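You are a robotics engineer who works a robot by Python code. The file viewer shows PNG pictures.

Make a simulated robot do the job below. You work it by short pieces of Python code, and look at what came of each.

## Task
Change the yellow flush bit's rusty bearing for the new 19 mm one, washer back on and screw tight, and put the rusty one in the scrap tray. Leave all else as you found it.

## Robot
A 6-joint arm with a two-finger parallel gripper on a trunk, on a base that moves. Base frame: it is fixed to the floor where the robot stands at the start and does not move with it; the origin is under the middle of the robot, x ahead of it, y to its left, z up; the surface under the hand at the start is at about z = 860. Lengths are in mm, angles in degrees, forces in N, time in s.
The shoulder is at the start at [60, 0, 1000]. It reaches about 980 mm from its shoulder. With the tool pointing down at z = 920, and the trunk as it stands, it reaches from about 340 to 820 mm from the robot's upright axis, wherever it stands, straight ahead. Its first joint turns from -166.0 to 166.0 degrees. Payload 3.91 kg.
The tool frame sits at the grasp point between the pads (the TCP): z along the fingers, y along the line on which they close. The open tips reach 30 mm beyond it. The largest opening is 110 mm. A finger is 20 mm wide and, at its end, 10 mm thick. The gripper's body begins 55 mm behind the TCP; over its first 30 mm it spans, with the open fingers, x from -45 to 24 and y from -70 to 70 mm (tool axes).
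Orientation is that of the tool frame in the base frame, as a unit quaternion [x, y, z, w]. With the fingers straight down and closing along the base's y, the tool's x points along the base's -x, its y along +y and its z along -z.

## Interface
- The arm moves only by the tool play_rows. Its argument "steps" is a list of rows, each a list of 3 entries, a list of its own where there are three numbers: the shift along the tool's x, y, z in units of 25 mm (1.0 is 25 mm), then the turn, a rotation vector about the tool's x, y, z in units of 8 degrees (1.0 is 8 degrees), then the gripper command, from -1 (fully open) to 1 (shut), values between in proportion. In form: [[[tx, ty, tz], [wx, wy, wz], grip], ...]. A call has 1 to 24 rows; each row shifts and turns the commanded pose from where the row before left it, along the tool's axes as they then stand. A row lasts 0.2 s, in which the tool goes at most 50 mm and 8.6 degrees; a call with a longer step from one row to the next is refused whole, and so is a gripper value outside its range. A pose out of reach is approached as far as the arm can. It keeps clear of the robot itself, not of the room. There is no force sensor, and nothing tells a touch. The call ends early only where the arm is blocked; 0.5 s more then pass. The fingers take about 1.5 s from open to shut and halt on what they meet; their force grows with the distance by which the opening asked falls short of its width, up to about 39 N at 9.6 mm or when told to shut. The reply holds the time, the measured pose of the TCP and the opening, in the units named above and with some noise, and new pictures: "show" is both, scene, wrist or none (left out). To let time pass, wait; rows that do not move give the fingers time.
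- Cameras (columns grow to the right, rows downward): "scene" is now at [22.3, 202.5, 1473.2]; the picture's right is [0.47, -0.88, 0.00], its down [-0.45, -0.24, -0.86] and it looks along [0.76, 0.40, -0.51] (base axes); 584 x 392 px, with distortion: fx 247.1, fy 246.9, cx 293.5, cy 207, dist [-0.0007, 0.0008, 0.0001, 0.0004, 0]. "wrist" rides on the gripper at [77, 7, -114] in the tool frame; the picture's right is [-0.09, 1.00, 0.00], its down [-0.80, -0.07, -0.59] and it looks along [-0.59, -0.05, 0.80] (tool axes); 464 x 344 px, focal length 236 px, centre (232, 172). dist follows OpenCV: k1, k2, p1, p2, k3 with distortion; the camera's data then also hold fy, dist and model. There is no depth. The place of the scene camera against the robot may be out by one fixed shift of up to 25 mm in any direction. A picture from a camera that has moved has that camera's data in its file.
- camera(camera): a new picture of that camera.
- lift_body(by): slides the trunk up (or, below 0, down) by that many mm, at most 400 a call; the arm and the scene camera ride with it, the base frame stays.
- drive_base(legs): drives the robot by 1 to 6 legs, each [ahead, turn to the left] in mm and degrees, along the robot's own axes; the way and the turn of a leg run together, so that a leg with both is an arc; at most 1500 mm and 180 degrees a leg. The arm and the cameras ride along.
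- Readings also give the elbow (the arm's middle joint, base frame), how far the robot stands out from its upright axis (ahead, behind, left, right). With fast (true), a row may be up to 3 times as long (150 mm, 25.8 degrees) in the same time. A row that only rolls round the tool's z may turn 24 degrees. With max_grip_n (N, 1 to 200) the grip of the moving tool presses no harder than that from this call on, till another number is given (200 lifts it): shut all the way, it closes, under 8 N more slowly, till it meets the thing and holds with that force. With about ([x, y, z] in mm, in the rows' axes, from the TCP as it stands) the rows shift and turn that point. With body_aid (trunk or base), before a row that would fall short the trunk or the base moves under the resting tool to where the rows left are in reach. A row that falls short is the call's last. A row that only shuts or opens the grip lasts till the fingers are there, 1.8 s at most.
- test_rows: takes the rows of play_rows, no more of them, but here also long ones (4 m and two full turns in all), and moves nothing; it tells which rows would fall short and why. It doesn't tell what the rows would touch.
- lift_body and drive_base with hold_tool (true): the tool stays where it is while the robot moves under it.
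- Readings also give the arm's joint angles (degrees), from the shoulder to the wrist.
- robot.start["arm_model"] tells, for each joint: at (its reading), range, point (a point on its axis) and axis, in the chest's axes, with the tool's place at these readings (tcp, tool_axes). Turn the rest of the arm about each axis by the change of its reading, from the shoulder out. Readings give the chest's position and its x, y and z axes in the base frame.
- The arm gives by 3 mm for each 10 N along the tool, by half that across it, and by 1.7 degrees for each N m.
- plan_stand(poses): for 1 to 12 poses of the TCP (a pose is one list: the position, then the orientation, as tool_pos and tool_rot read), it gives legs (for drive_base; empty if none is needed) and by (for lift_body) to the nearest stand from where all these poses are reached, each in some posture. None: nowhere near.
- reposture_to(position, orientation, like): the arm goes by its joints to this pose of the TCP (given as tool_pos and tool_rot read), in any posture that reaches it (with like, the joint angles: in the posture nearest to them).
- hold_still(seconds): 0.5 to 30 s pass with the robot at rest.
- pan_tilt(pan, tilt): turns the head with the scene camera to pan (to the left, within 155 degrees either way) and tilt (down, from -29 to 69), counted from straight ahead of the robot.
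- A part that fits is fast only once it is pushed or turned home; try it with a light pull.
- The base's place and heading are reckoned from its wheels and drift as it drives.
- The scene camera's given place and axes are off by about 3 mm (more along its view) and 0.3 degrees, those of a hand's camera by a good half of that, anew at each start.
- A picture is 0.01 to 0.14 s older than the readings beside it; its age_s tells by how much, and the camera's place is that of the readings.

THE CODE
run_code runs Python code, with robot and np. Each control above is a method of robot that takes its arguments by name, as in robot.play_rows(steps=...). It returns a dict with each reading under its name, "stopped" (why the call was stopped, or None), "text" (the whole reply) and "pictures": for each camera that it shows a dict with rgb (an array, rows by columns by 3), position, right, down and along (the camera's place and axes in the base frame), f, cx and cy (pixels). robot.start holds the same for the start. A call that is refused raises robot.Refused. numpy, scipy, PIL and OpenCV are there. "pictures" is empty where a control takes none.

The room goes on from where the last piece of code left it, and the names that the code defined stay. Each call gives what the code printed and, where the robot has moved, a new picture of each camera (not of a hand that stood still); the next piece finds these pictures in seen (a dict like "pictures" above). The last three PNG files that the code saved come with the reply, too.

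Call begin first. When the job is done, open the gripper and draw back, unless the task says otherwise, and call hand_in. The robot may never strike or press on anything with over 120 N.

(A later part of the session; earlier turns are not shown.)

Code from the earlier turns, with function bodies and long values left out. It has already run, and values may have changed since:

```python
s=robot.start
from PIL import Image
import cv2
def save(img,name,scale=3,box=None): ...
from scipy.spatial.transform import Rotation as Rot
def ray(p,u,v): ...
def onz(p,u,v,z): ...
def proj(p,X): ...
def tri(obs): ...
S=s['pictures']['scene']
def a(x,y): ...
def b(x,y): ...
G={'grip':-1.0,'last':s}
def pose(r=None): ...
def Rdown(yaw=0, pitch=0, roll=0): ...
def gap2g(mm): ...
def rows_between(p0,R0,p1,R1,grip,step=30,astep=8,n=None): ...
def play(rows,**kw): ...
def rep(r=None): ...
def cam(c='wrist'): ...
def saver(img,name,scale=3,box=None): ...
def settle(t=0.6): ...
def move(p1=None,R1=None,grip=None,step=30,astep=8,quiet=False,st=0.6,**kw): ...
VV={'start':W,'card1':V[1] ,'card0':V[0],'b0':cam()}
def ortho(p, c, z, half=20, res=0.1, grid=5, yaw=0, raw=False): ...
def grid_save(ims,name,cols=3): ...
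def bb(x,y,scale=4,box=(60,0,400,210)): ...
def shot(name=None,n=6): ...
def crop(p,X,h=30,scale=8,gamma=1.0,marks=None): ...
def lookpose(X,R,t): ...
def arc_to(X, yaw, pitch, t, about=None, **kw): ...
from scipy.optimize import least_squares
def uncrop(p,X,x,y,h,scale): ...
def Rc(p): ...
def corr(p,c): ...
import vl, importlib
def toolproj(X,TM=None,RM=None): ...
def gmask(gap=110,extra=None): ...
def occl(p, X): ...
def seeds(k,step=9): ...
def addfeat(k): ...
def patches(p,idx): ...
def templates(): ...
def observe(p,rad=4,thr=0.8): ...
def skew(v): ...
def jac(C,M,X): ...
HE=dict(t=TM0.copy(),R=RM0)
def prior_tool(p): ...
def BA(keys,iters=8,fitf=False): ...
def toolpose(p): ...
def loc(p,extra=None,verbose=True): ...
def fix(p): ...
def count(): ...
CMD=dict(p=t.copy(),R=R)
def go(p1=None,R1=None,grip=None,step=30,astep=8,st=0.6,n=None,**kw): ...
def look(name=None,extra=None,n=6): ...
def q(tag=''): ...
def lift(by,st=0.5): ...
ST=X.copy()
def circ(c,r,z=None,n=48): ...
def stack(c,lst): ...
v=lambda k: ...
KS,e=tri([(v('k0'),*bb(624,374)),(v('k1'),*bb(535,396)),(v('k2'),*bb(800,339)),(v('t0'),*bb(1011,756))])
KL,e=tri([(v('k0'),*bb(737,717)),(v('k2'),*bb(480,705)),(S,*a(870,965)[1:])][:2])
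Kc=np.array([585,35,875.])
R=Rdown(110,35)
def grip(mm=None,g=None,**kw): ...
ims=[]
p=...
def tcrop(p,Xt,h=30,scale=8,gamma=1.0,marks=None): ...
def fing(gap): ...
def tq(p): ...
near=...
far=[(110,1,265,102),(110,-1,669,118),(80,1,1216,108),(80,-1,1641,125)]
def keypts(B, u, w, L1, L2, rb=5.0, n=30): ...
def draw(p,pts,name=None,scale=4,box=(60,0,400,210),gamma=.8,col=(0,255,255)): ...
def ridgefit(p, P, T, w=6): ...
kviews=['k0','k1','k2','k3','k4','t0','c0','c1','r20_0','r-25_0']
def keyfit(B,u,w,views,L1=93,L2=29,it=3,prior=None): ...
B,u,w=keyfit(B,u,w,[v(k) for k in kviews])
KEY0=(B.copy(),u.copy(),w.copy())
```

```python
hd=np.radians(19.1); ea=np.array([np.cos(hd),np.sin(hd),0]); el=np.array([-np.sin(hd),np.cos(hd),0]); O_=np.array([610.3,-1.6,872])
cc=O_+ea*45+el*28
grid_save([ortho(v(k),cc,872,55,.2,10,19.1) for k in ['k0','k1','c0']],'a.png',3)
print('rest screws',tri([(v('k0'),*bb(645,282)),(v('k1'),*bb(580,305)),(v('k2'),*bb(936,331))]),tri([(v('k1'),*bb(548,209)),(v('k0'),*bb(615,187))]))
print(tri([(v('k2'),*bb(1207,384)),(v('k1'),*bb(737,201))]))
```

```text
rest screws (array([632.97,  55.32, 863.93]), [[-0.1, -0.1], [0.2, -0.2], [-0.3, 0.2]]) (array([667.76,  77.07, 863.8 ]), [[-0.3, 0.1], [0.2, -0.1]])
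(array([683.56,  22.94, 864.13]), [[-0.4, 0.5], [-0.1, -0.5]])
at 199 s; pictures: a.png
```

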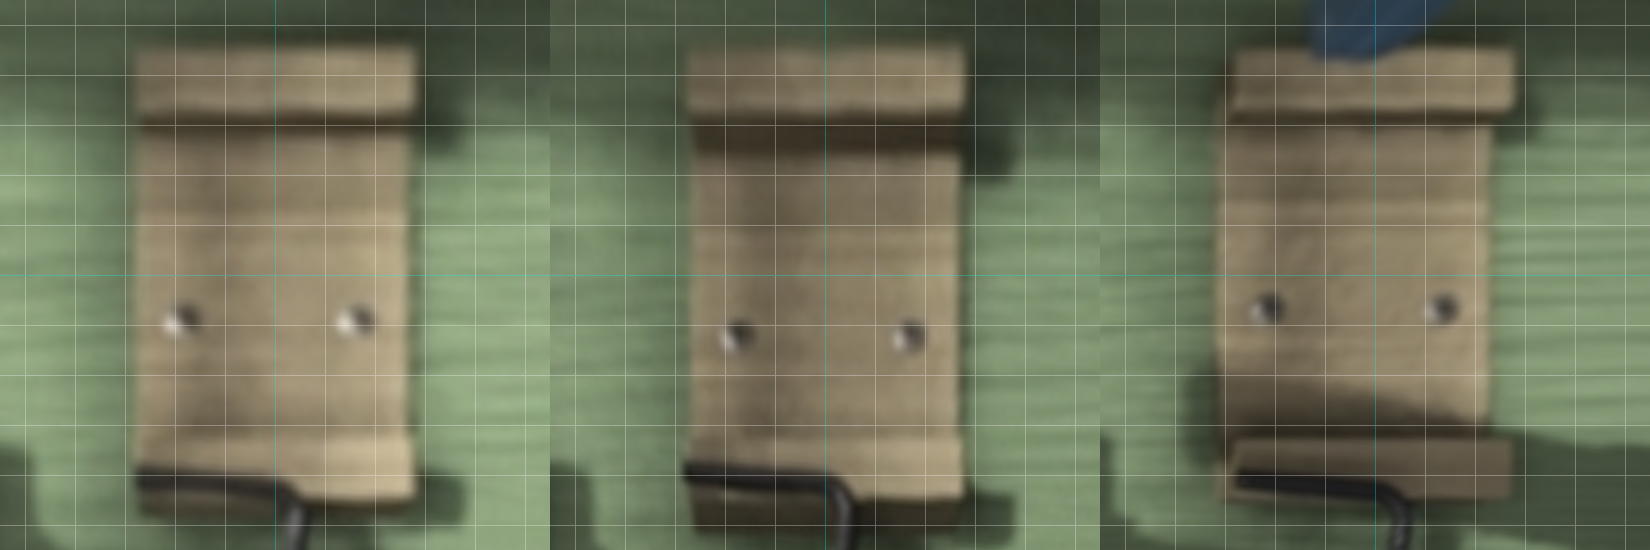

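```python
def gam(im,g=.55): return (255*(im/255.)**g).astype(np.uint8)
def orthof(p,c,z,half=6,res=.025,g=.55,yaw=0,norm=True):
    q=dict(p); q['rgb']=p.get('rgbf',p['rgb']).astype(np.float32); im=np.clip(ortho(q,c,z,half,res,0,yaw,True),0,255)
    if norm:
        n=im.shape[0]; hi=np.percentile(im[n//4:3*n//4,n//4:3*n//4],95); im=np.clip(im/hi*220,0,255)
    return gam(im,g)
def hexdraw(im,ang,af=4.2,res=.025,r=3.85):
    n=im.shape[0]; im=im.copy()
    for i in range(6):
        t=np.radians(ang+60*i); x,y=af/np.sqrt(3)*np.cos(t),af/np.sqrt(3)*np.sin(t)
        cv2.circle(im,(int(n/2-y/res),int(n/2-x/res)),2,(0,255,255),-1)
    cv2.circle(im,(n//2,n//2),int(r/res),(255,255,0),1); return im
grid_save([hexdraw(orthof(v(k),ST,985,g=.8),20) for k in ['c1','c0','r-25_0','r-70_0','r65_0','r110_0','r20_25','r70_30']],'a.png',4)
```

```text
at 199 s; pictures: a.png
```

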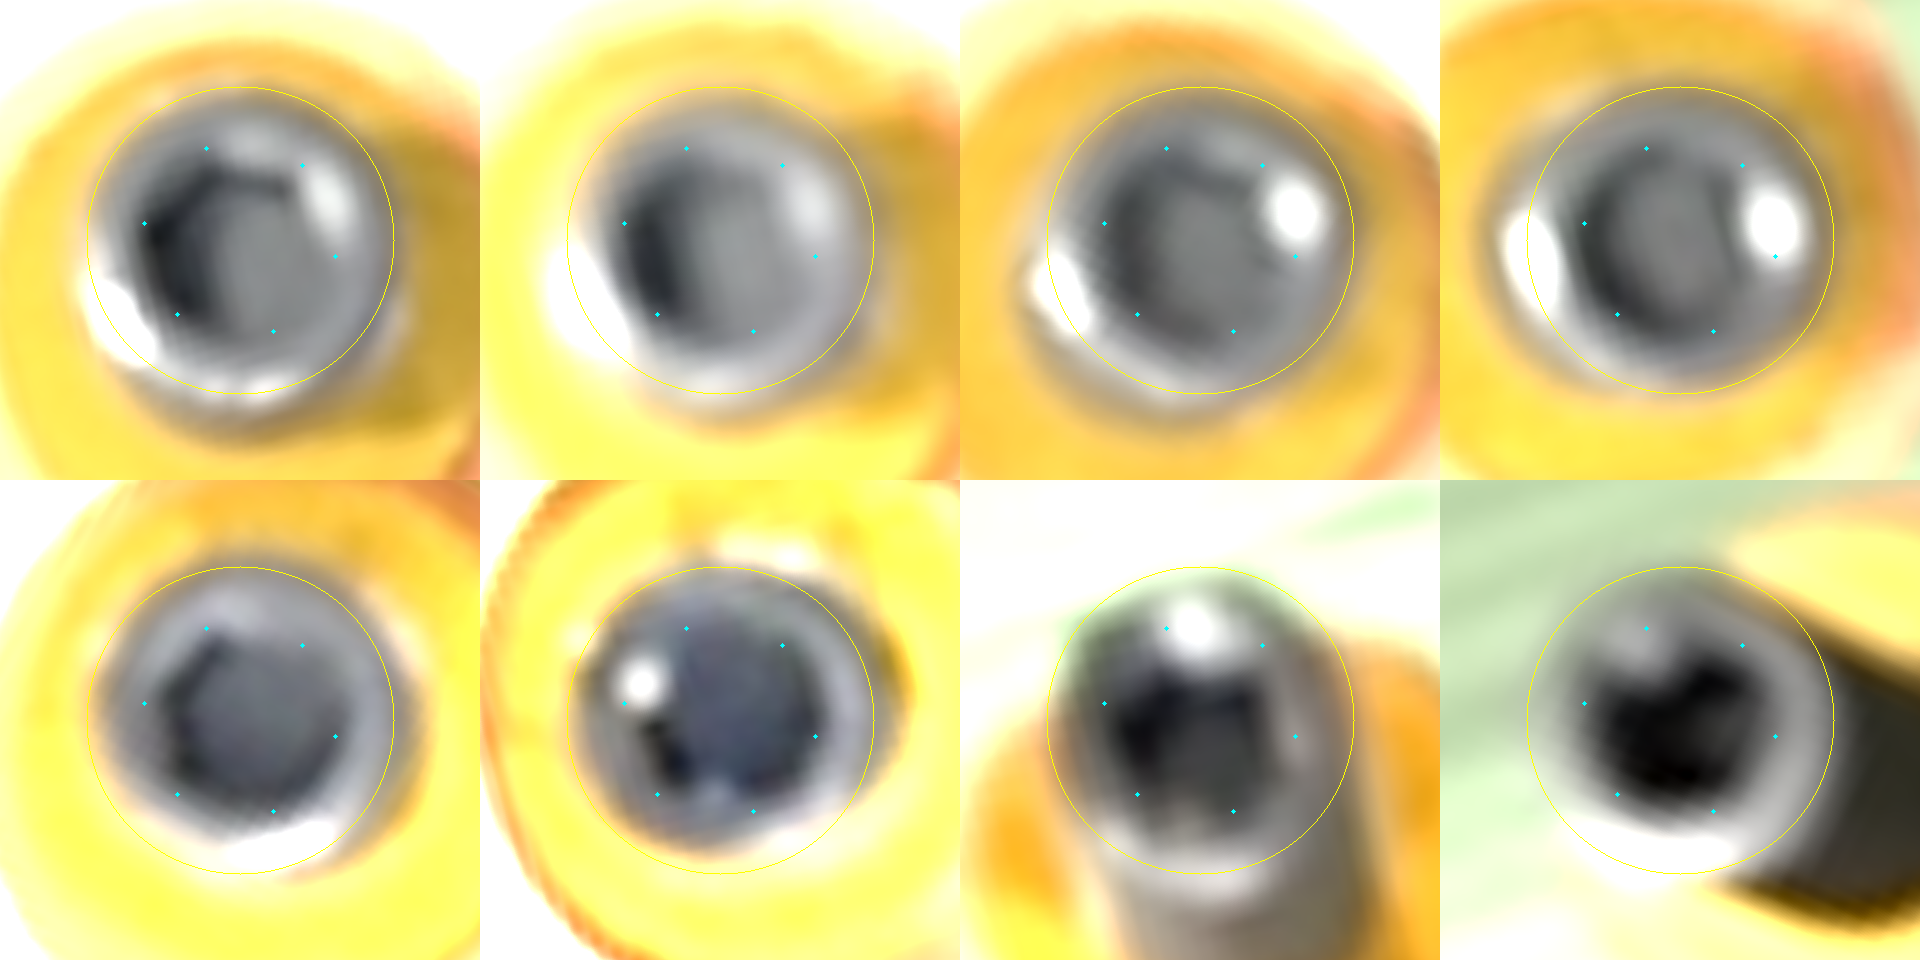

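```python
def resync(p):
    CMD['p']=p['vp'].copy(); CMD['R']=p['vR']
def arcgo(X,R1,t,st=.6,astep=7.5,**kw):
    p0,R0=CMD['p'],CMD['R']; t=np.array(t,float); t0=R0.inv().apply(np.array(X)-p0)
    dv=(R0.inv()*R1).as_rotvec(); n=max(1,int(np.ceil(np.degrees(np.linalg.norm(dv))/astep)),int(np.ceil(np.linalg.norm(t0-t)/20)))
    rows=[];pp,RR=p0,R0
    for i in range(1,n+1):
        Ri=R0*Rot.from_rotvec(dv*i/n); pi=np.array(X)-Ri.apply(t0+(t-t0)*i/n)
        rows+=rows_between(pp,RR,pi,Ri,G['grip'],45,8.4); pp,RR=pi,Ri
    r=play(rows,**kw); CMD['p'],CMD['R']=pp,RR
    if st: settle(st)
    return r
resync(VV['f0'])
go([530,20,1050],Rdown(20)); grip(110)
go(lookpose(ST,Rdown(20),[58,0,65]),Rdown(20))
hn=[]
for i,(yaw,t) in enumerate([(20,[58,0,0]),(20,[58,3,-45]),(-10,[58,3,-45]),(-40,[58,3,-45]),(50,[58,3,-45]),(80,[58,3,-45])]):
    arcgo(ST,Rdown(yaw),t); p=look(f'h{i}',n=8); hn.append(f'h{i}')
arcgo(ST,Rdown(20),[58,0,-45]);arcgo(ST,Rdown(20),[58,0,65])
ims=[orthof(v(k),ST,985,g=.8) for k in hn[1:]]
grid_save([hexdraw(i,18) for i in ims]+[hexdraw(np.mean(ims,0).astype(np.uint8),18)],'a.png',3)
```

```text
h0 vis [619.38 150.5  983.17] vis-cmd [-1.12  1.63 -1.63] [-0.21  0.15 -0.18] read-vis [ 0.42  0.   -0.97] n 130 sd 0.15 gap 109.9
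h1 vis [619.23 148.4  938.45] vis-cmd [-2.3   2.35 -1.35] [-0.21  0.2  -0.19] read-vis [1.57 0.   0.65] n 82 sd 0.15 gap 109.9
h2 vis [621.3  117.15 939.43] vis-cmd [-1.3   1.15 -0.38] [-0.01  0.34  0.32] read-vis [-1.2  -0.15  0.77] n 99 sd 0.16 gap 109.9
h3 vis [606.44  91.42 938.98] vis-cmd [-2.07  1.96 -0.82] [-0.14  0.3  -0.03] read-vis [0.06 0.58 0.92] n 79 sd 0.18 gap 109.9
h4 vis [602.94 172.33 940.26] vis-cmd [-2.65  0.8   0.46] [-0.34  0.2  -0.11] read-vis [-0.84  0.77 -0.26] n 102 sd 0.14 gap 109.9
h5 vis [575.53 187.38 939.97] vis-cmd [-3.5   1.75  0.17] [-0.14  0.25  0.12] read-vis [-0.23 -0.68  0.33] n 70 sd 0.18 gap 109.9
at 223 s; pictures: scene, wrist, a.png
```

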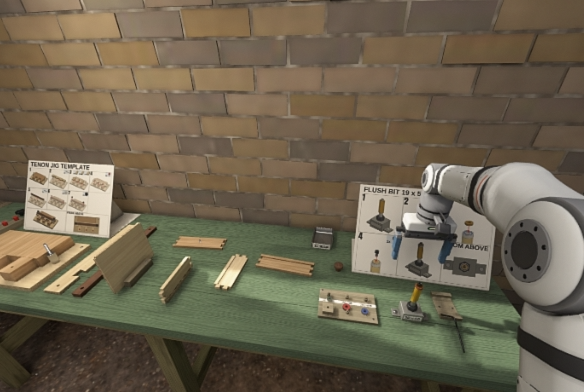

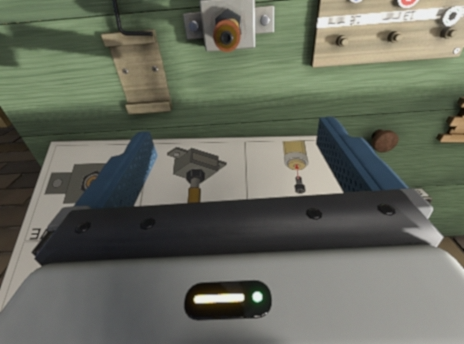

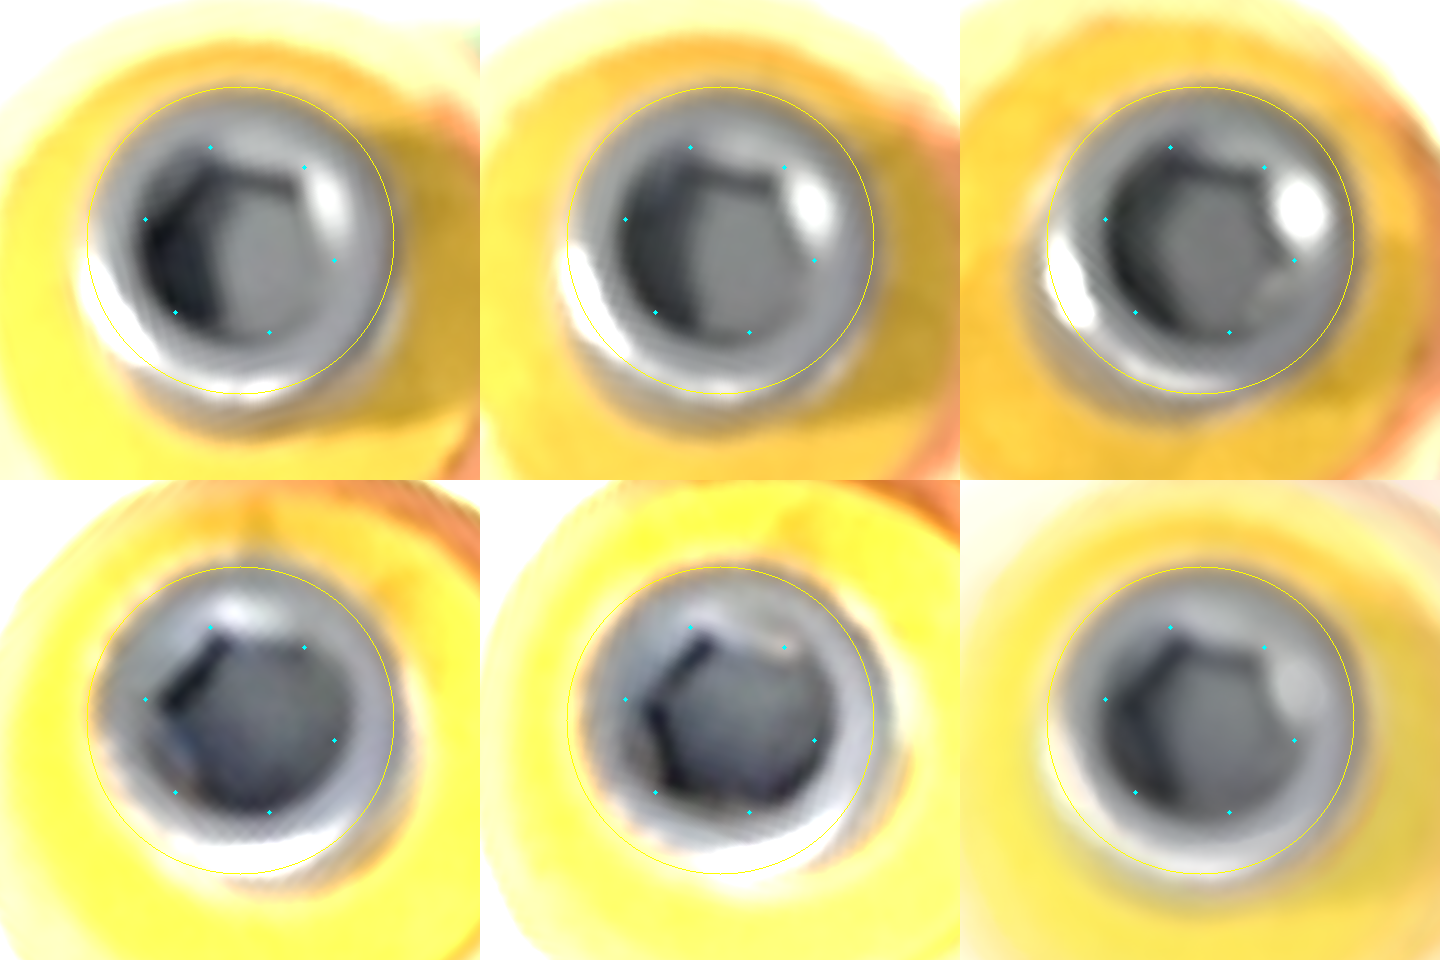

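```python
ST=np.array([565.9,128.9,985.0])
def sync(p,g=0.5):
    CMD['p']=CMD['p']+g*(p['vp']-CMD['p']); CMD['R']=Rot.from_rotvec(g*.6*(p['vR']*CMD['R'].inv()).as_rotvec())*CMD['R']
def qlook(extra=None,n=3,name=None):
    p=shot(name,n); t,R=loc(p,extra); p['cmd']=(CMD['p'].copy(),CMD['R']); p['vp'],p['vR']=t,R; return p
def servo(p1,R1,tol=0.4,pt=(0,0,27),extra=None,maxn=12,W_=(1,1,0),name=None):
    pt=np.array(pt,float); p1=np.array(p1,float)
    for i in range(maxn):
        go(p1+(0 if i==0 else 0.01*np.random.randn(3)),R1); p=qlook(extra,name=name)
        e=p['vp']+p['vR'].apply(pt)-p1-R1.apply(pt)
        if np.linalg.norm(e*W_)<tol: break
        sync(p,0.8 if i==0 else 0.35)
    print('servo',i+1,'e',e,np.degrees((p['vR']*R1.inv()).as_rotvec()),'n',p['nobs'],'sd',p['sd'].max().round(2),'J',p['J'],'gap',p['gap'],'t',G['last']['t']); return p
def frame(x,y): 
    x=np.array(x)/np.linalg.norm(x); y=np.array(y)-x*(x@y); y/=np.linalg.norm(y); return Rot.from_matrix(np.c_[x,y,np.cross(x,y)])
p=qlook(); sync(p,.8)
B,u,w=KEY0
go([560,15,1050],Rdown(0))
go([560,15,1030],Rdown(-80)); go([560,15,1000],Rdown(-160)); grip(22)
Rg=frame(-u,-w); Pg=B+u*36-Rg.apply([0,-.3,24])
p=servo(Pg+[0,0,25],Rg,.5,name='g0')
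draw(p['v'],keypts(B,u,w,91.6,33),'a.png')
```

```text
servo 8 e [-0.08 -0.1   1.42] [0.07 0.06 0.14] n 26 sd 0.23 J [-0.2, 22.6, 0.0, 111.4, 3.8, 38.8, 162.7] gap 22.4 t 243.1
at 243 s; pictures: scene, wrist, a.png
```

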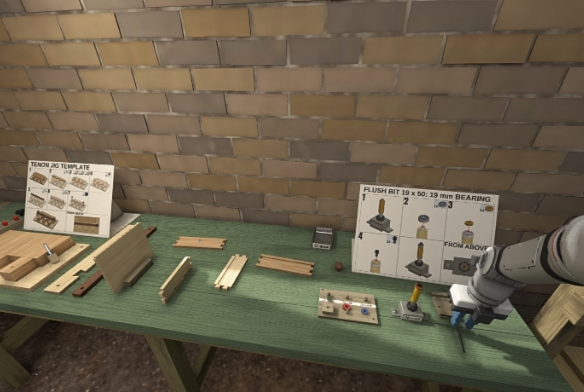

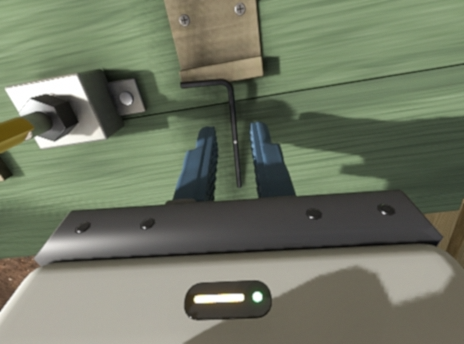

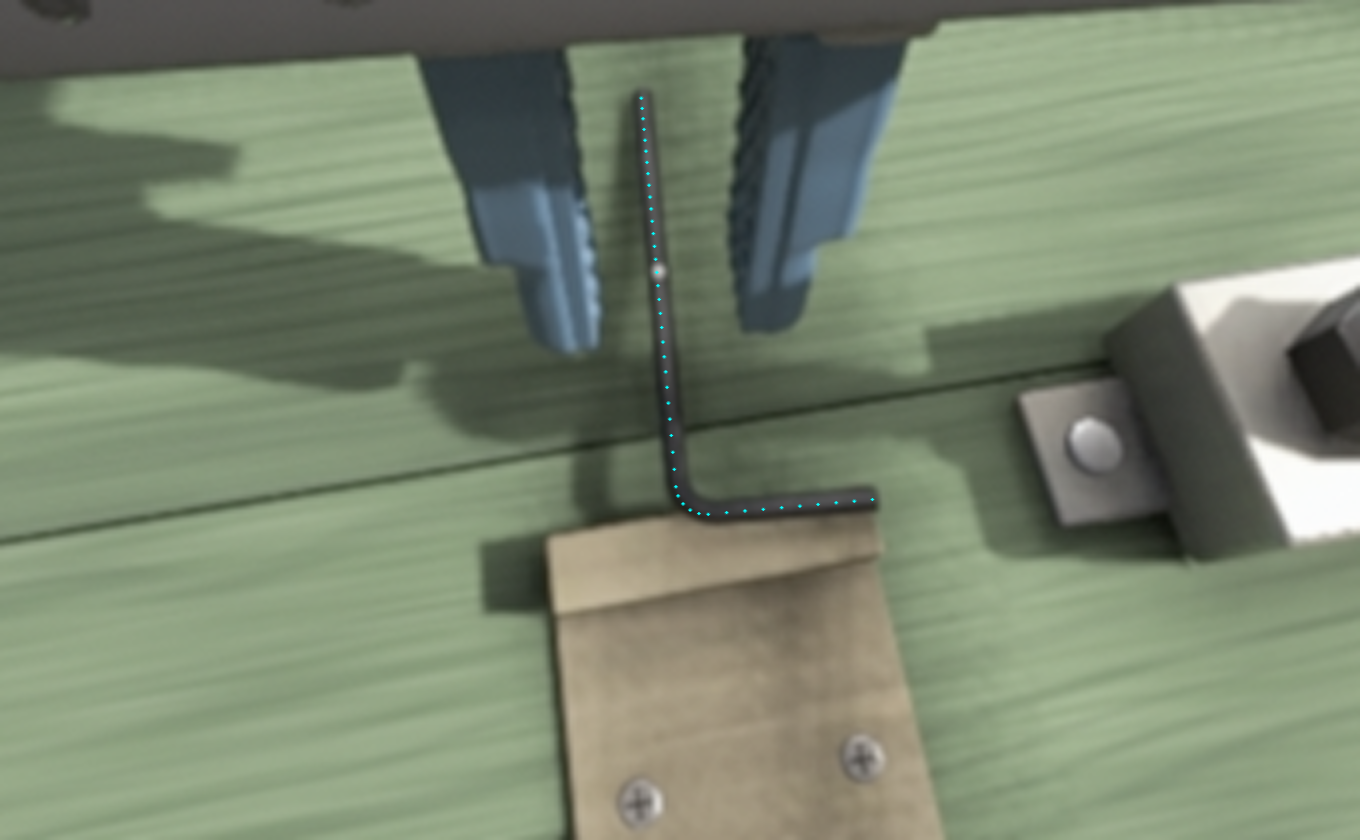

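```python
def liftto(z,extra=None,name=None):
    p=qlook(extra); d=z-p['vp'][2]; lift(d); p=qlook(extra,name=name); CMD['p']=p['vp'].copy(); print('liftto',p['vp'],'gap',p['gap']); return p
p=liftto(Pg[2]+5); print(p['vp']-Pg)
p=liftto(Pg[2],name='g1'); print(p['vp']-Pg)
print(grip(10)); print(grip(0)); p=qlook(name='g2'); print(p['vp']-Pg)
def key_in_tool(p,B,u,w): R=p['vR'].inv(); return R.apply(B-p['vp']),R.apply(u),R.apply(w)
KT=key_in_tool(p,B,u,w); print(KT)
i1=draw(tq(p),keypts(*KT,91.6,33),box=(150,40,320,200),scale=5)
lift(25); p=qlook(name='g3')
i2=draw(tq(p),keypts(*KT,91.6,33),box=(150,40,320,200),scale=5)
grid_save([i1,i2],'a.png',2); print(p['gap'])
```

```text
liftto [566.57  10.33 897.85] gap 22.4
[0.07 0.34 5.  ]
liftto [566.78  10.33 892.63] gap 22.4
[ 0.28  0.34 -0.22]
10.3
3.5
[-0.23 -0.22 -0.6 ]
(array([36.39, -0.33, 23.39]), array([-1., -0.,  0.]), array([ 0., -1.,  0.]))
3.5
at 250 s; pictures: scene, wrist, a.png
```

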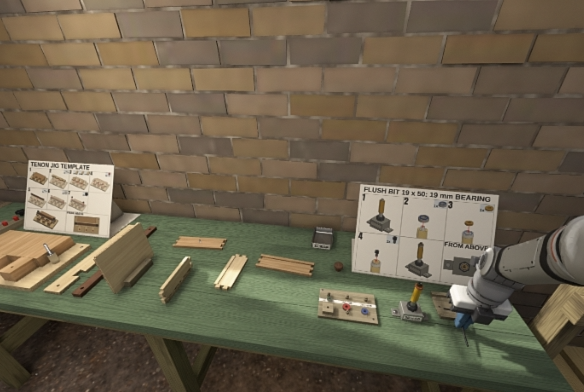

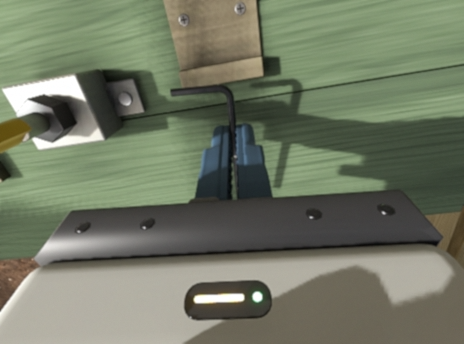

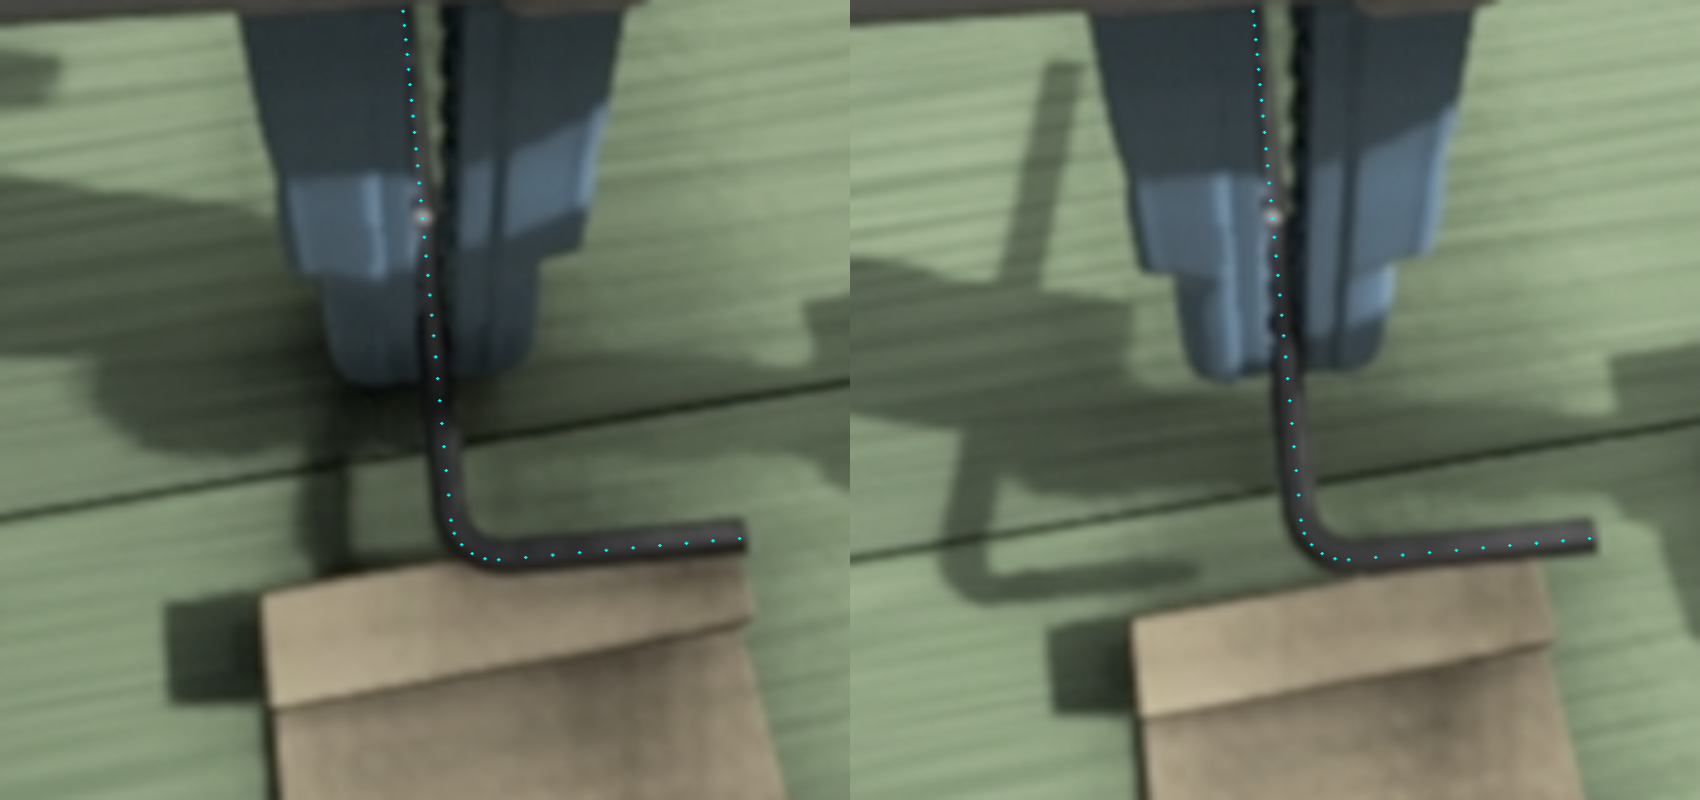

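```python
L1,L2=91.6,33.8
def keymask(KT):
    B_,u_,w_=KT; o=np.array([[x,y,0] for x in(-4,4) for y in(-4,4)])
    return [np.vstack([B_+o,B_+u_*L1+o]),np.vstack([B_+o,B_+w_*L2+o])]
def tool_for_key(KT,B,u,w):
    R=frame(u,w)*frame(KT[1],KT[2]).inv(); return np.array(B)-R.apply(KT[0]),R
Br=O_+ea*83+el*4.5+[0,0,2.1]
Pt,Rt=tool_for_key(KT,Br,-ea,el)
go(Pt+[0,0,25],Rt)
p=servo(Pt+[0,0,6],Rt,.5,extra=keymask(KT),name='g4')
draw(p['v'],keypts(Br,-ea,el,L1,L2),'a.png')
```

```text
servo 2 e [-0.16 -0.32  0.01] [0.29 0.38 0.09] n 32 sd 0.23 J [-1.6, 37.3, 0.0, 88.2, 0.5, 54.9, 162.0] gap 3.5 t 254.1
at 254 s; pictures: scene, wrist, a.png
```

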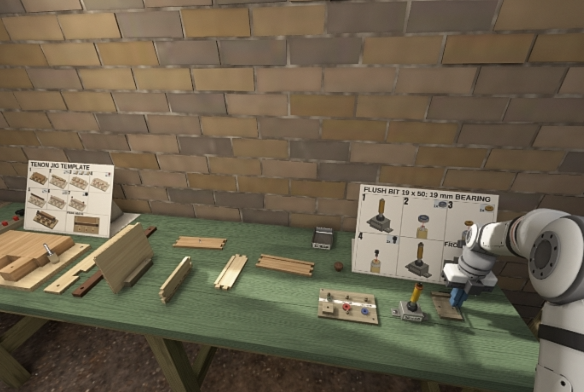

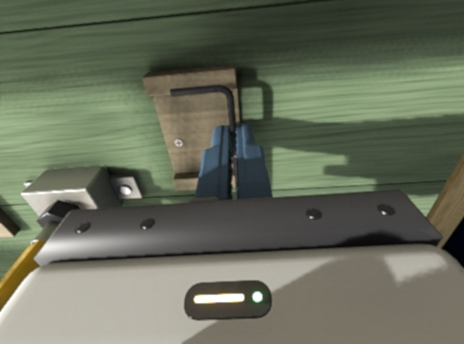

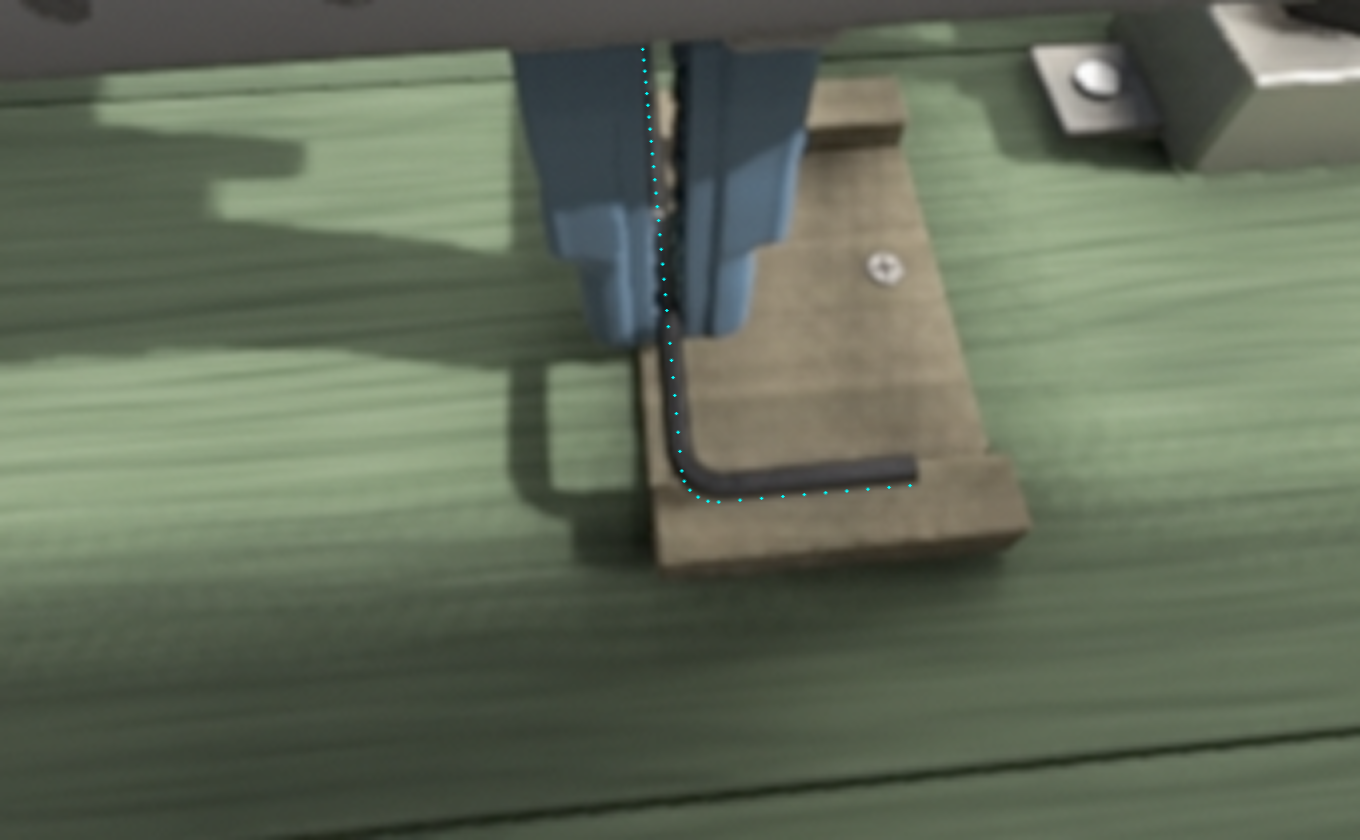

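```python
p=liftto(Pt[2],keymask(KT)); print(grip(14))
lift(20); p=qlook(name='g5',n=6)
go(CMD['p']+[0,0,15]); grip(30)
Rg2=Rot.from_rotvec(ea*np.radians(30))*frame(ea,-el); print(Rg2.as_matrix())
Pg2=Br-ea*57-Rg2.apply([0,-.3,23.5])
p=servo(Pg2+Rg2.apply([0,0,-25]),Rg2,1,name='g6')
Bk,uk,wk=keyfit(Br,-ea,el,[v('g5'),v('g6')],L1,L2); print(Bk-Br,uk*100+ea*100,wk*100-el*100)
draw(p['v'],keypts(Br,-ea,el,L1,L2),'a.png')
```

```text
liftto [653.66  17.05 897.48] gap 3.5
14.3
[[ 0.94  0.28 -0.16]
 [ 0.33 -0.82  0.47]
 [ 0.   -0.5  -0.87]]
servo 1 e [-0.07  0.8   0.35] [0.36 0.02 0.31] n 64 sd 0.29 J [10.0, 43.3, 0.0, 81.9, 27.5, 72.9, 138.1] gap 30.8 t 263.5
30 0.09269611896490906 width 4.590273650364321
[-0.03 -0.15 -0.35] [ 0.18 -0.49  1.18] [-0.51 -0.22 -2.91]
at 264 s; pictures: scene, wrist, a.png
```

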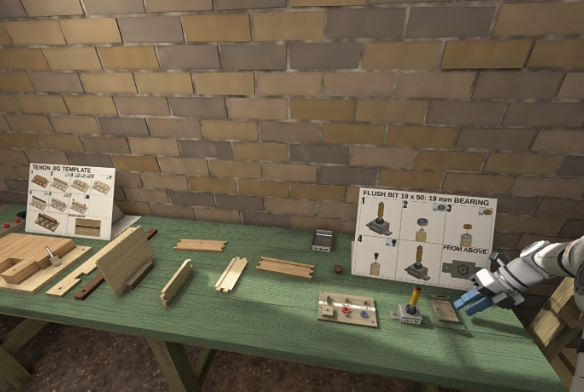

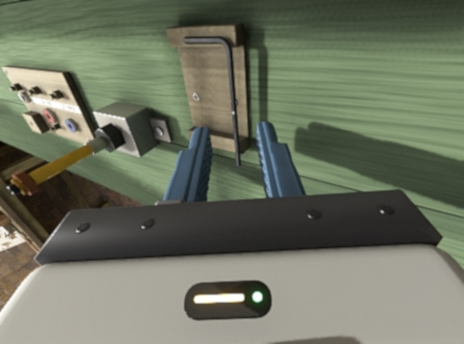

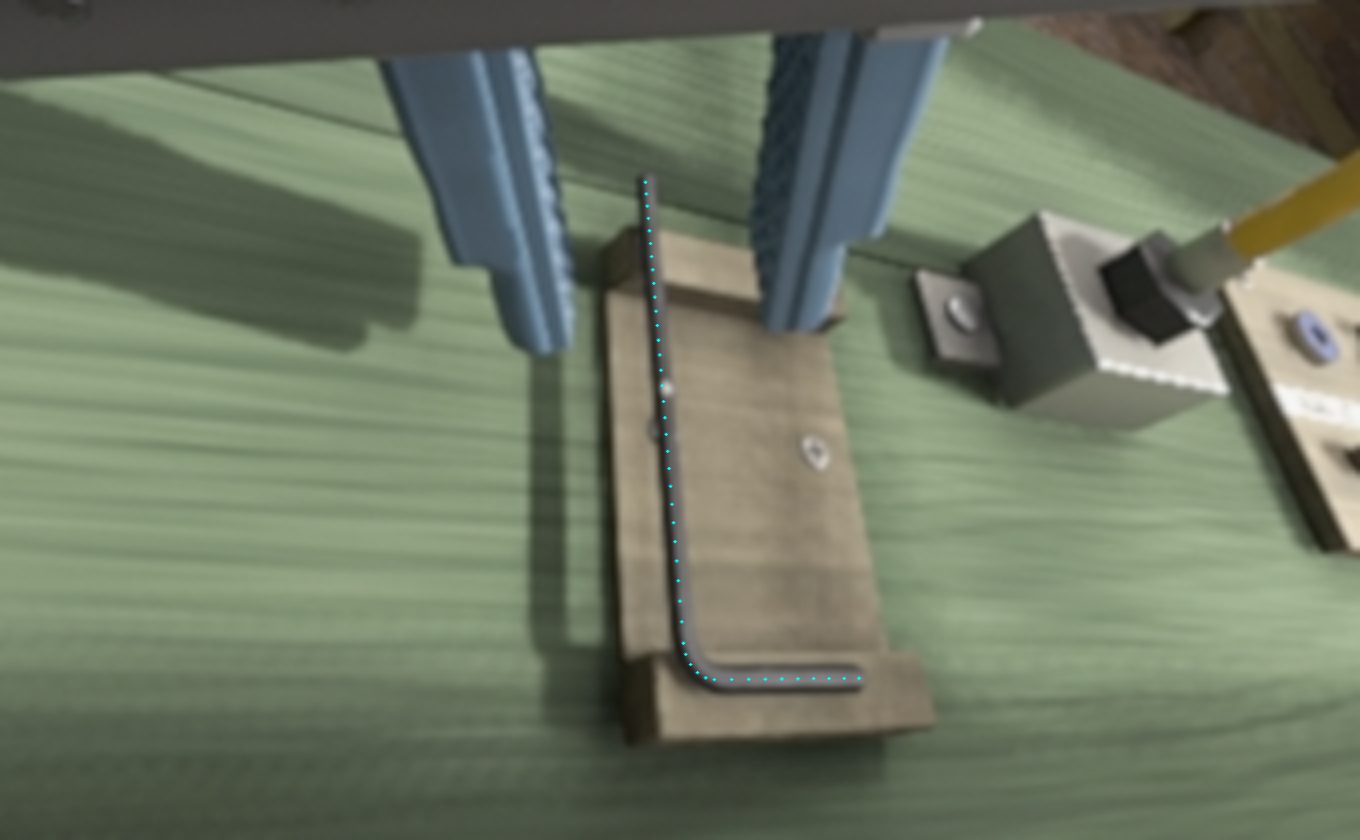

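```python
KT2=(Rg2.inv().apply(Br-Pg2),Rg2.inv().apply(-ea),Rg2.inv().apply(el)); print(KT2)
def usepose(KT,ang,tip):
    u_=np.array([np.cos(np.radians(ang)),np.sin(np.radians(ang)),0]); return tool_for_key(KT,np.array(tip)+[0,0,L2],u_,np.array([0,0,-1.]))
AM=s['arm_model']
def fk(J):
    T=np.eye(4); pts=[]
    for a0,j,pt,ax in zip(AM['at'],J,AM['point'],AM['axis']):
        pts.append((T@np.r_[pt,1])[:3])
        if np.linalg.norm(ax)==0: continue
        R=Rot.from_rotvec(np.array(ax)/np.linalg.norm(ax)*np.radians(j-a0)).as_matrix(); M=np.eye(4);M[:3,:3]=R;M[:3,3]=pt-R@np.array(pt); T=T@M
    return (T@np.r_[AM['tcp'],1])[:3],Rot.from_matrix(T[:3,:3]@np.array(AM['tool_axes']).T),np.array(pts)
def ik(p,R,J0):
    ch=np.array(G['last']['chest position'])
    def res(x):
        t,Rr,_=fk(np.insert(x,2,0)); return np.r_[t+ch-p,np.degrees((Rr*R.inv()).as_rotvec())*3]
    f=least_squares(res,np.delete(J0,2)); return np.insert(f.x,2,0),np.abs(f.fun).max()
J=np.array(G['last']['joint angles']); print(fk(J)[0]+G['last']['chest position'],G['last']['tool_pos'])
J=np.array([10,30,0,100,60,80,-30.])
for ang in [60,40,18,0,-20,-42,-60]:
    p_,R_=usepose(KT2,ang,ST); J,e=ik(p_,R_,J); print(ang,p_,J.round(0),round(e,2),'wrist',fk(J)[2][5]+G['last']['chest position'])
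print(grip(11))
p=servo(Pg2+Rg2.apply([0,0,-12]),Rg2,.7,W_=(1,1,1))
p=servo(Pg2+Rg2.apply([0,0,-1.0]),Rg2,.6,W_=(1,1,1),name='g7')
draw(p['v'],keypts(Br,-ea,el,L1,L2),'a.png')
```

```text
(array([57. , -0.3, 23.5]), array([-1.,  0., -0.]), array([-0.  , -0.87,  0.5 ]))
[641.92 -10.85 916.53] [642.7, -10.8, 917.0]
60 [ 611.9   168.16 1030.81] [ -6.  54.   0.  54.  37. 120. -49.] 0.0 wrist [ 765.61   79.42 1133.39]
40 [ 622.55  150.06 1030.81] [ -1.  48.   0.  66.  45. 107. -42.] 0.0 wrist [ 736.63   14.09 1133.39]
18 [ 626.35  127.3  1030.81] [  4.  40.   0.  81.  54.  91. -37.] 0.0 wrist [ 681.18  -41.51 1133.39]
0 [ 622.9   108.7  1030.81] [  7.  33.   0.  94.  62.  77. -36.] 0.0 wrist [ 622.88  -68.79 1133.38]
-20 [ 612.55   90.42 1030.81] [  9.  25.   0. 108.  74.  62. -36.] 0.0 wrist [ 551.83  -76.36 1133.38]
-42 [ 594.74   75.75 1030.81] [  8.  16.   0. 123.  93.  46. -40.] 0.0 wrist [ 475.97  -56.15 1133.39]
-60 [ 576.9    69.44 1030.81] [  3.  10.   0. 132. 118.  32. -51.] 0.0 wrist [ 423.2   -19.31 1133.39]
11.5
servo 7 e [-0.59  0.09  0.1 ] [ 0.11 -0.07  0.11] n 67 sd 0.27 J [9.5, 43.6, 0.0, 83.4, 27.8, 70.9, 137.8] gap 11.5 t 272.6
servo 6 e [-0.32 -0.08 -0.2 ] [-0.17  0.41  0.14] n 60 sd 0.27 J [9.0, 44.2, 0.0, 83.8, 27.8, 69.9, 138.0] gap 11.5 t 279.0
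at 279 s; pictures: scene, wrist, a.png
```

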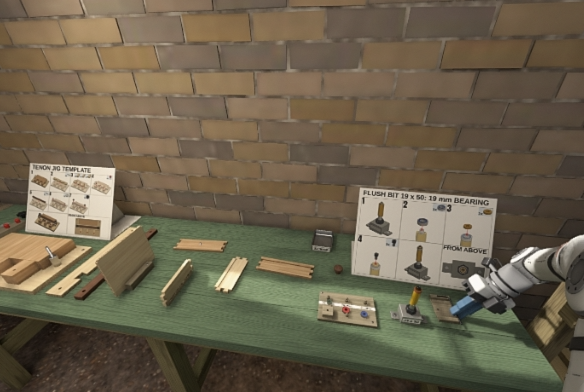

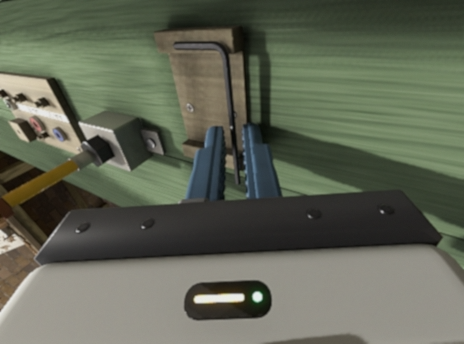

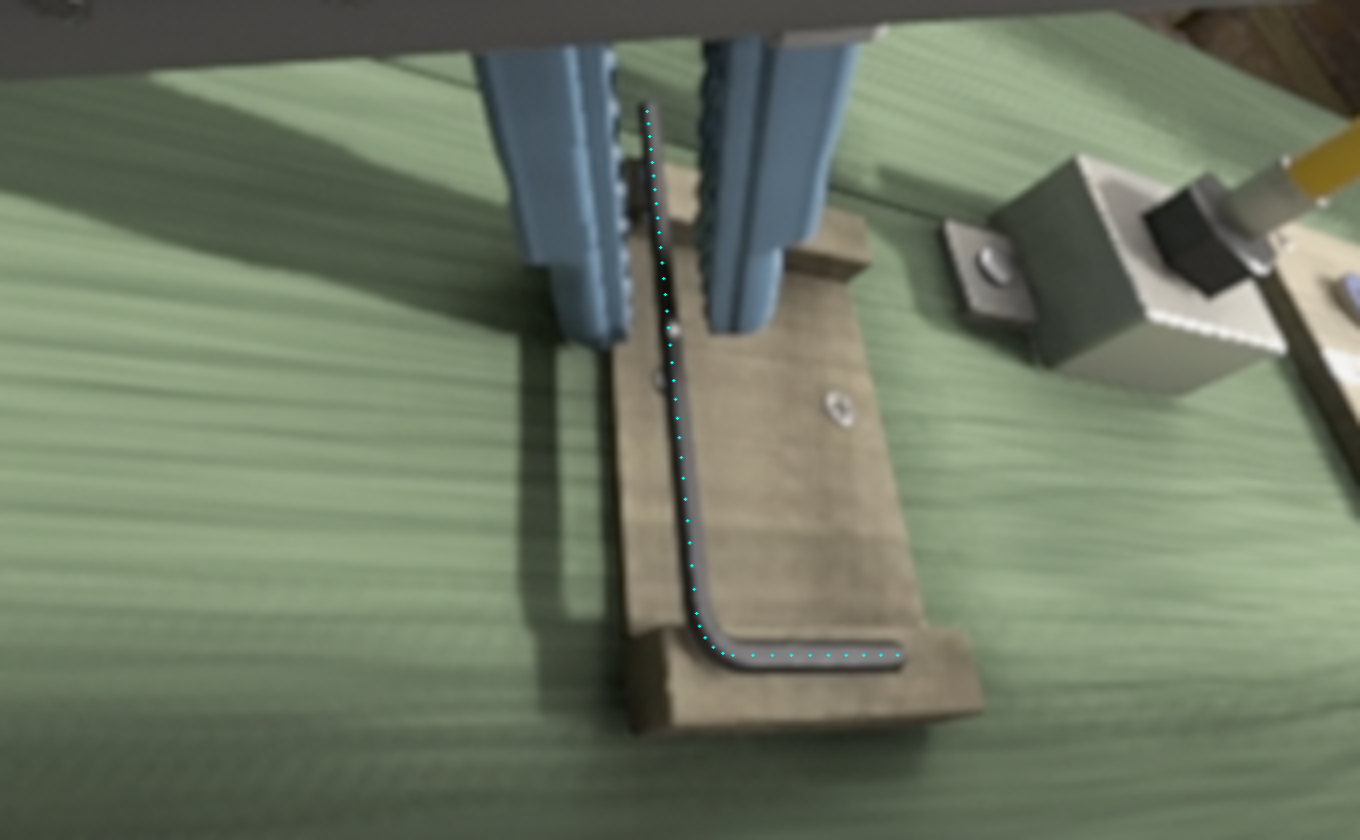

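```python
print(grip(0)); p=qlook(keymask(KT2),6,'g8'); print(p['vp']-Pg2)
KT=key_in_tool(p,Br,-ea,el); print(KT)
bx=(150,20,320,200)
i1=draw(tq(p),keypts(*KT,L1,L2),box=bx,scale=5)
lift(30); p=qlook(keymask(KT),6,'g9')
i2=draw(tq(p),keypts(*KT,L1,L2),box=bx,scale=5)
grid_save([i1,i2],'a.png',2); print(p['gap'])
```

```text
2.9
[ 0.36 -0.89  0.46]
(array([56.98, -0.8 , 24.3 ]), array([-1., -0.,  0.]), array([ 0.  , -0.87,  0.5 ]))
2.9
at 282 s; pictures: scene, wrist, a.png
```

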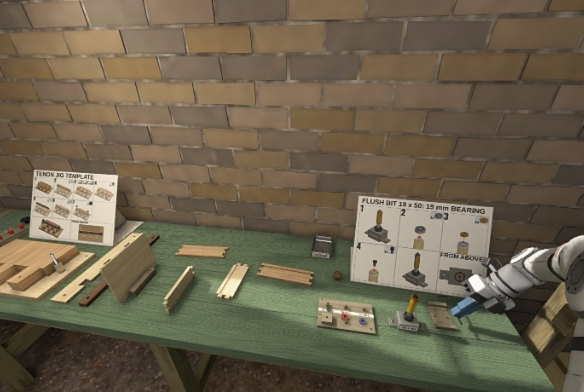

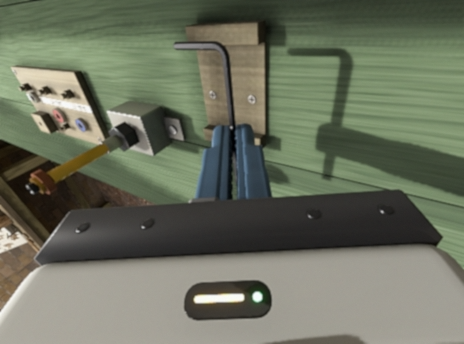

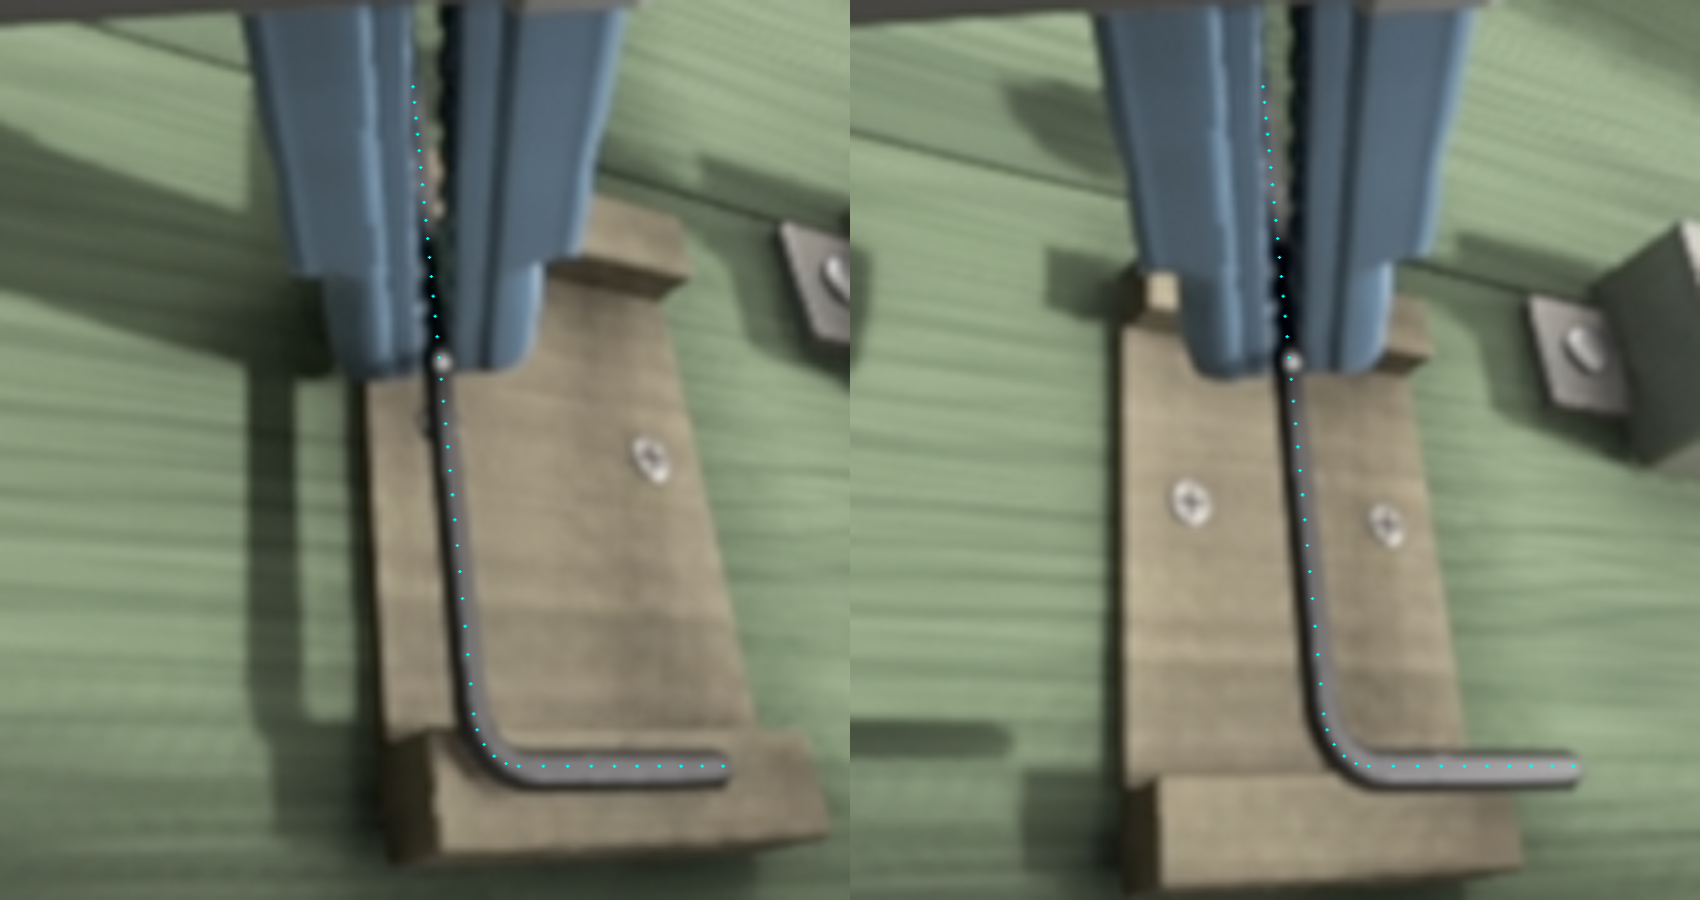

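```python
print(G['last']['trunk travel left (down, up)'],G['last']['chest position'])
def inhand(p,KT,sp_=.4,sr=.5):
    q=tq(p); q['mask']=gmask(p['gap']); B,u,w=KT; O=[]
    for leg,d,ss in[(0,u,np.arange(8,44,3.)),(1,w,np.arange(8,L2-3,2.))]:
        for X,uv,nn,wd in ridgefit(q,B+ss[:,None]*d,[d]*len(ss),2.5): O.append((leg,(X-B)@d,uv,nn))
    def res(x):
        R=Rot.from_rotvec(np.radians(x[3:])); D=[R.apply(u),R.apply(w)]; B2=B+x[:3]
        return np.r_[[(proj(q,B2+D[leg]*s_)-uv)@nn/.3 for leg,s_,uv,nn in O],(B2+D[0]*57-B-u*57)/sp_,x[3:]/sr]
    f=least_squares(res,np.zeros(6),loss='soft_l1'); R=Rot.from_rotvec(np.radians(f.x[3:])); print('inhand',len(O),f.x); return B+f.x[:3],R.apply(u),R.apply(w)
KT=inhand(VV['g9'],KT); print(KT)
def pathcheck(wps):
    J=np.array(G['last']['joint angles']); p0,R0=CMD['p'],CMD['R']
    for p1,R1 in wps:
        dv=(R0.inv()*R1).as_rotvec()
        for f in np.linspace(0,1,7)[1:]:
            J,e=ik(p0+(p1-p0)*f,R0*Rot.from_rotvec(dv*f),J)
            if f in(.5,1): print(J.round(0),round(e,2))
        p0,R0=p1,R1
Pu,Ru=usepose(KT,-42,ST+[0,0,40])
wps=[(np.array([580,0,1060.]),Rdown(-150)),(np.array([570,20,1100.]),Rot.from_euler('z',-42-18,degrees=True)*Rdown(18,0)),(Pu+[0,0,20],Ru)]
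print(wps[1][1].as_matrix(),Ru.as_matrix())
pathcheck(wps)
```

```text
[-468.0, 142.0] [1.3, -0.1, 1042.1]
inhand 15 [ 0.32  0.29  0.11  0.   -0.07  0.11]
(array([57.3 , -0.51, 24.41]), array([-1., -0.,  0.]), array([ 0.  , -0.87,  0.5 ]))
[[-0.74  0.67  0.  ]
 [ 0.67  0.74  0.  ]
 [ 0.    0.   -1.  ]] [[-0.74  0.33  0.58]
 [ 0.67  0.37  0.64]
 [-0.    0.87 -0.5 ]]
[  5.  31.   0.  92.  15.  64. 143.] 0.0
[ -0.  20.   0.  98.   0.  62. 150.] 0.0
[-1. 19.  0. 97.  0. 65. 97.] 0.0
[-2. 17.  0. 96.  0. 67. 44.] 0.0
[  4.  11.   0. 109.  33.  45.  17.] 0.0
[  8.  13.   0. 121.  88.  46. -34.] 0.0
at 282 s; pictures: none, as the robot has not moved
```

```python
CMD['p']=VV['g9']['vp'].copy()
go(CMD['p']+[0,0,50])
for p_,R_ in wps: go(p_,R_)
p=qlook(keymask(KT)); print(p['vp']-CMD['p'],p['nobs']); sync(p,.9)
def tipT(KT): return KT[0]+KT[2]*L2
Pu,Ru=usepose(KT,-42,ST+[0,0,12])
p=servo(Pu,Ru,.6,tipT(KT),keymask(KT),name='u0')
def hexpts(c,ang,af=4.0): 
    t=np.radians(ang+60*np.arange(6)); return np.array(c)+np.c_[np.cos(t),np.sin(t),0*t]*af/np.sqrt(3)
def keytip(p,KT):
    B,u,w=KT; n=np.cross(u,w); t=np.radians(60*np.arange(6)); P=tipT(KT)+(np.outer(np.cos(t),u)+np.outer(np.sin(t),n))*4/np.sqrt(3)
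    return p['vp']+p['vR'].apply(np.vstack([P,keypts(B,u,w,L1,L2)[15:]]))
def showins(p,name='a.png',h=40,sc=12):
    im=crop(p['v'],ST+[0,0,6],h,sc,.6,np.vstack([keytip(p,KT),circ(ST,3.85,984.7,24),circ(ST,7,980,24)]))
    im=np.ascontiguousarray(np.rot90(im,-1))
    if name: Image.fromarray(im).save(name)
    return im
showins(p)
```

```text
[-0.36 -0.74  0.81] 126
servo 6 e [0.07 0.22 0.86] [ 0.13  0.2  -0.1 ] n 99 sd 0.25 J [7.7, 17.8, 0.0, 123.4, 95.1, 46.0, -43.7] gap 2.9 t 298.7
at 299 s; pictures: scene, wrist, a.png
```

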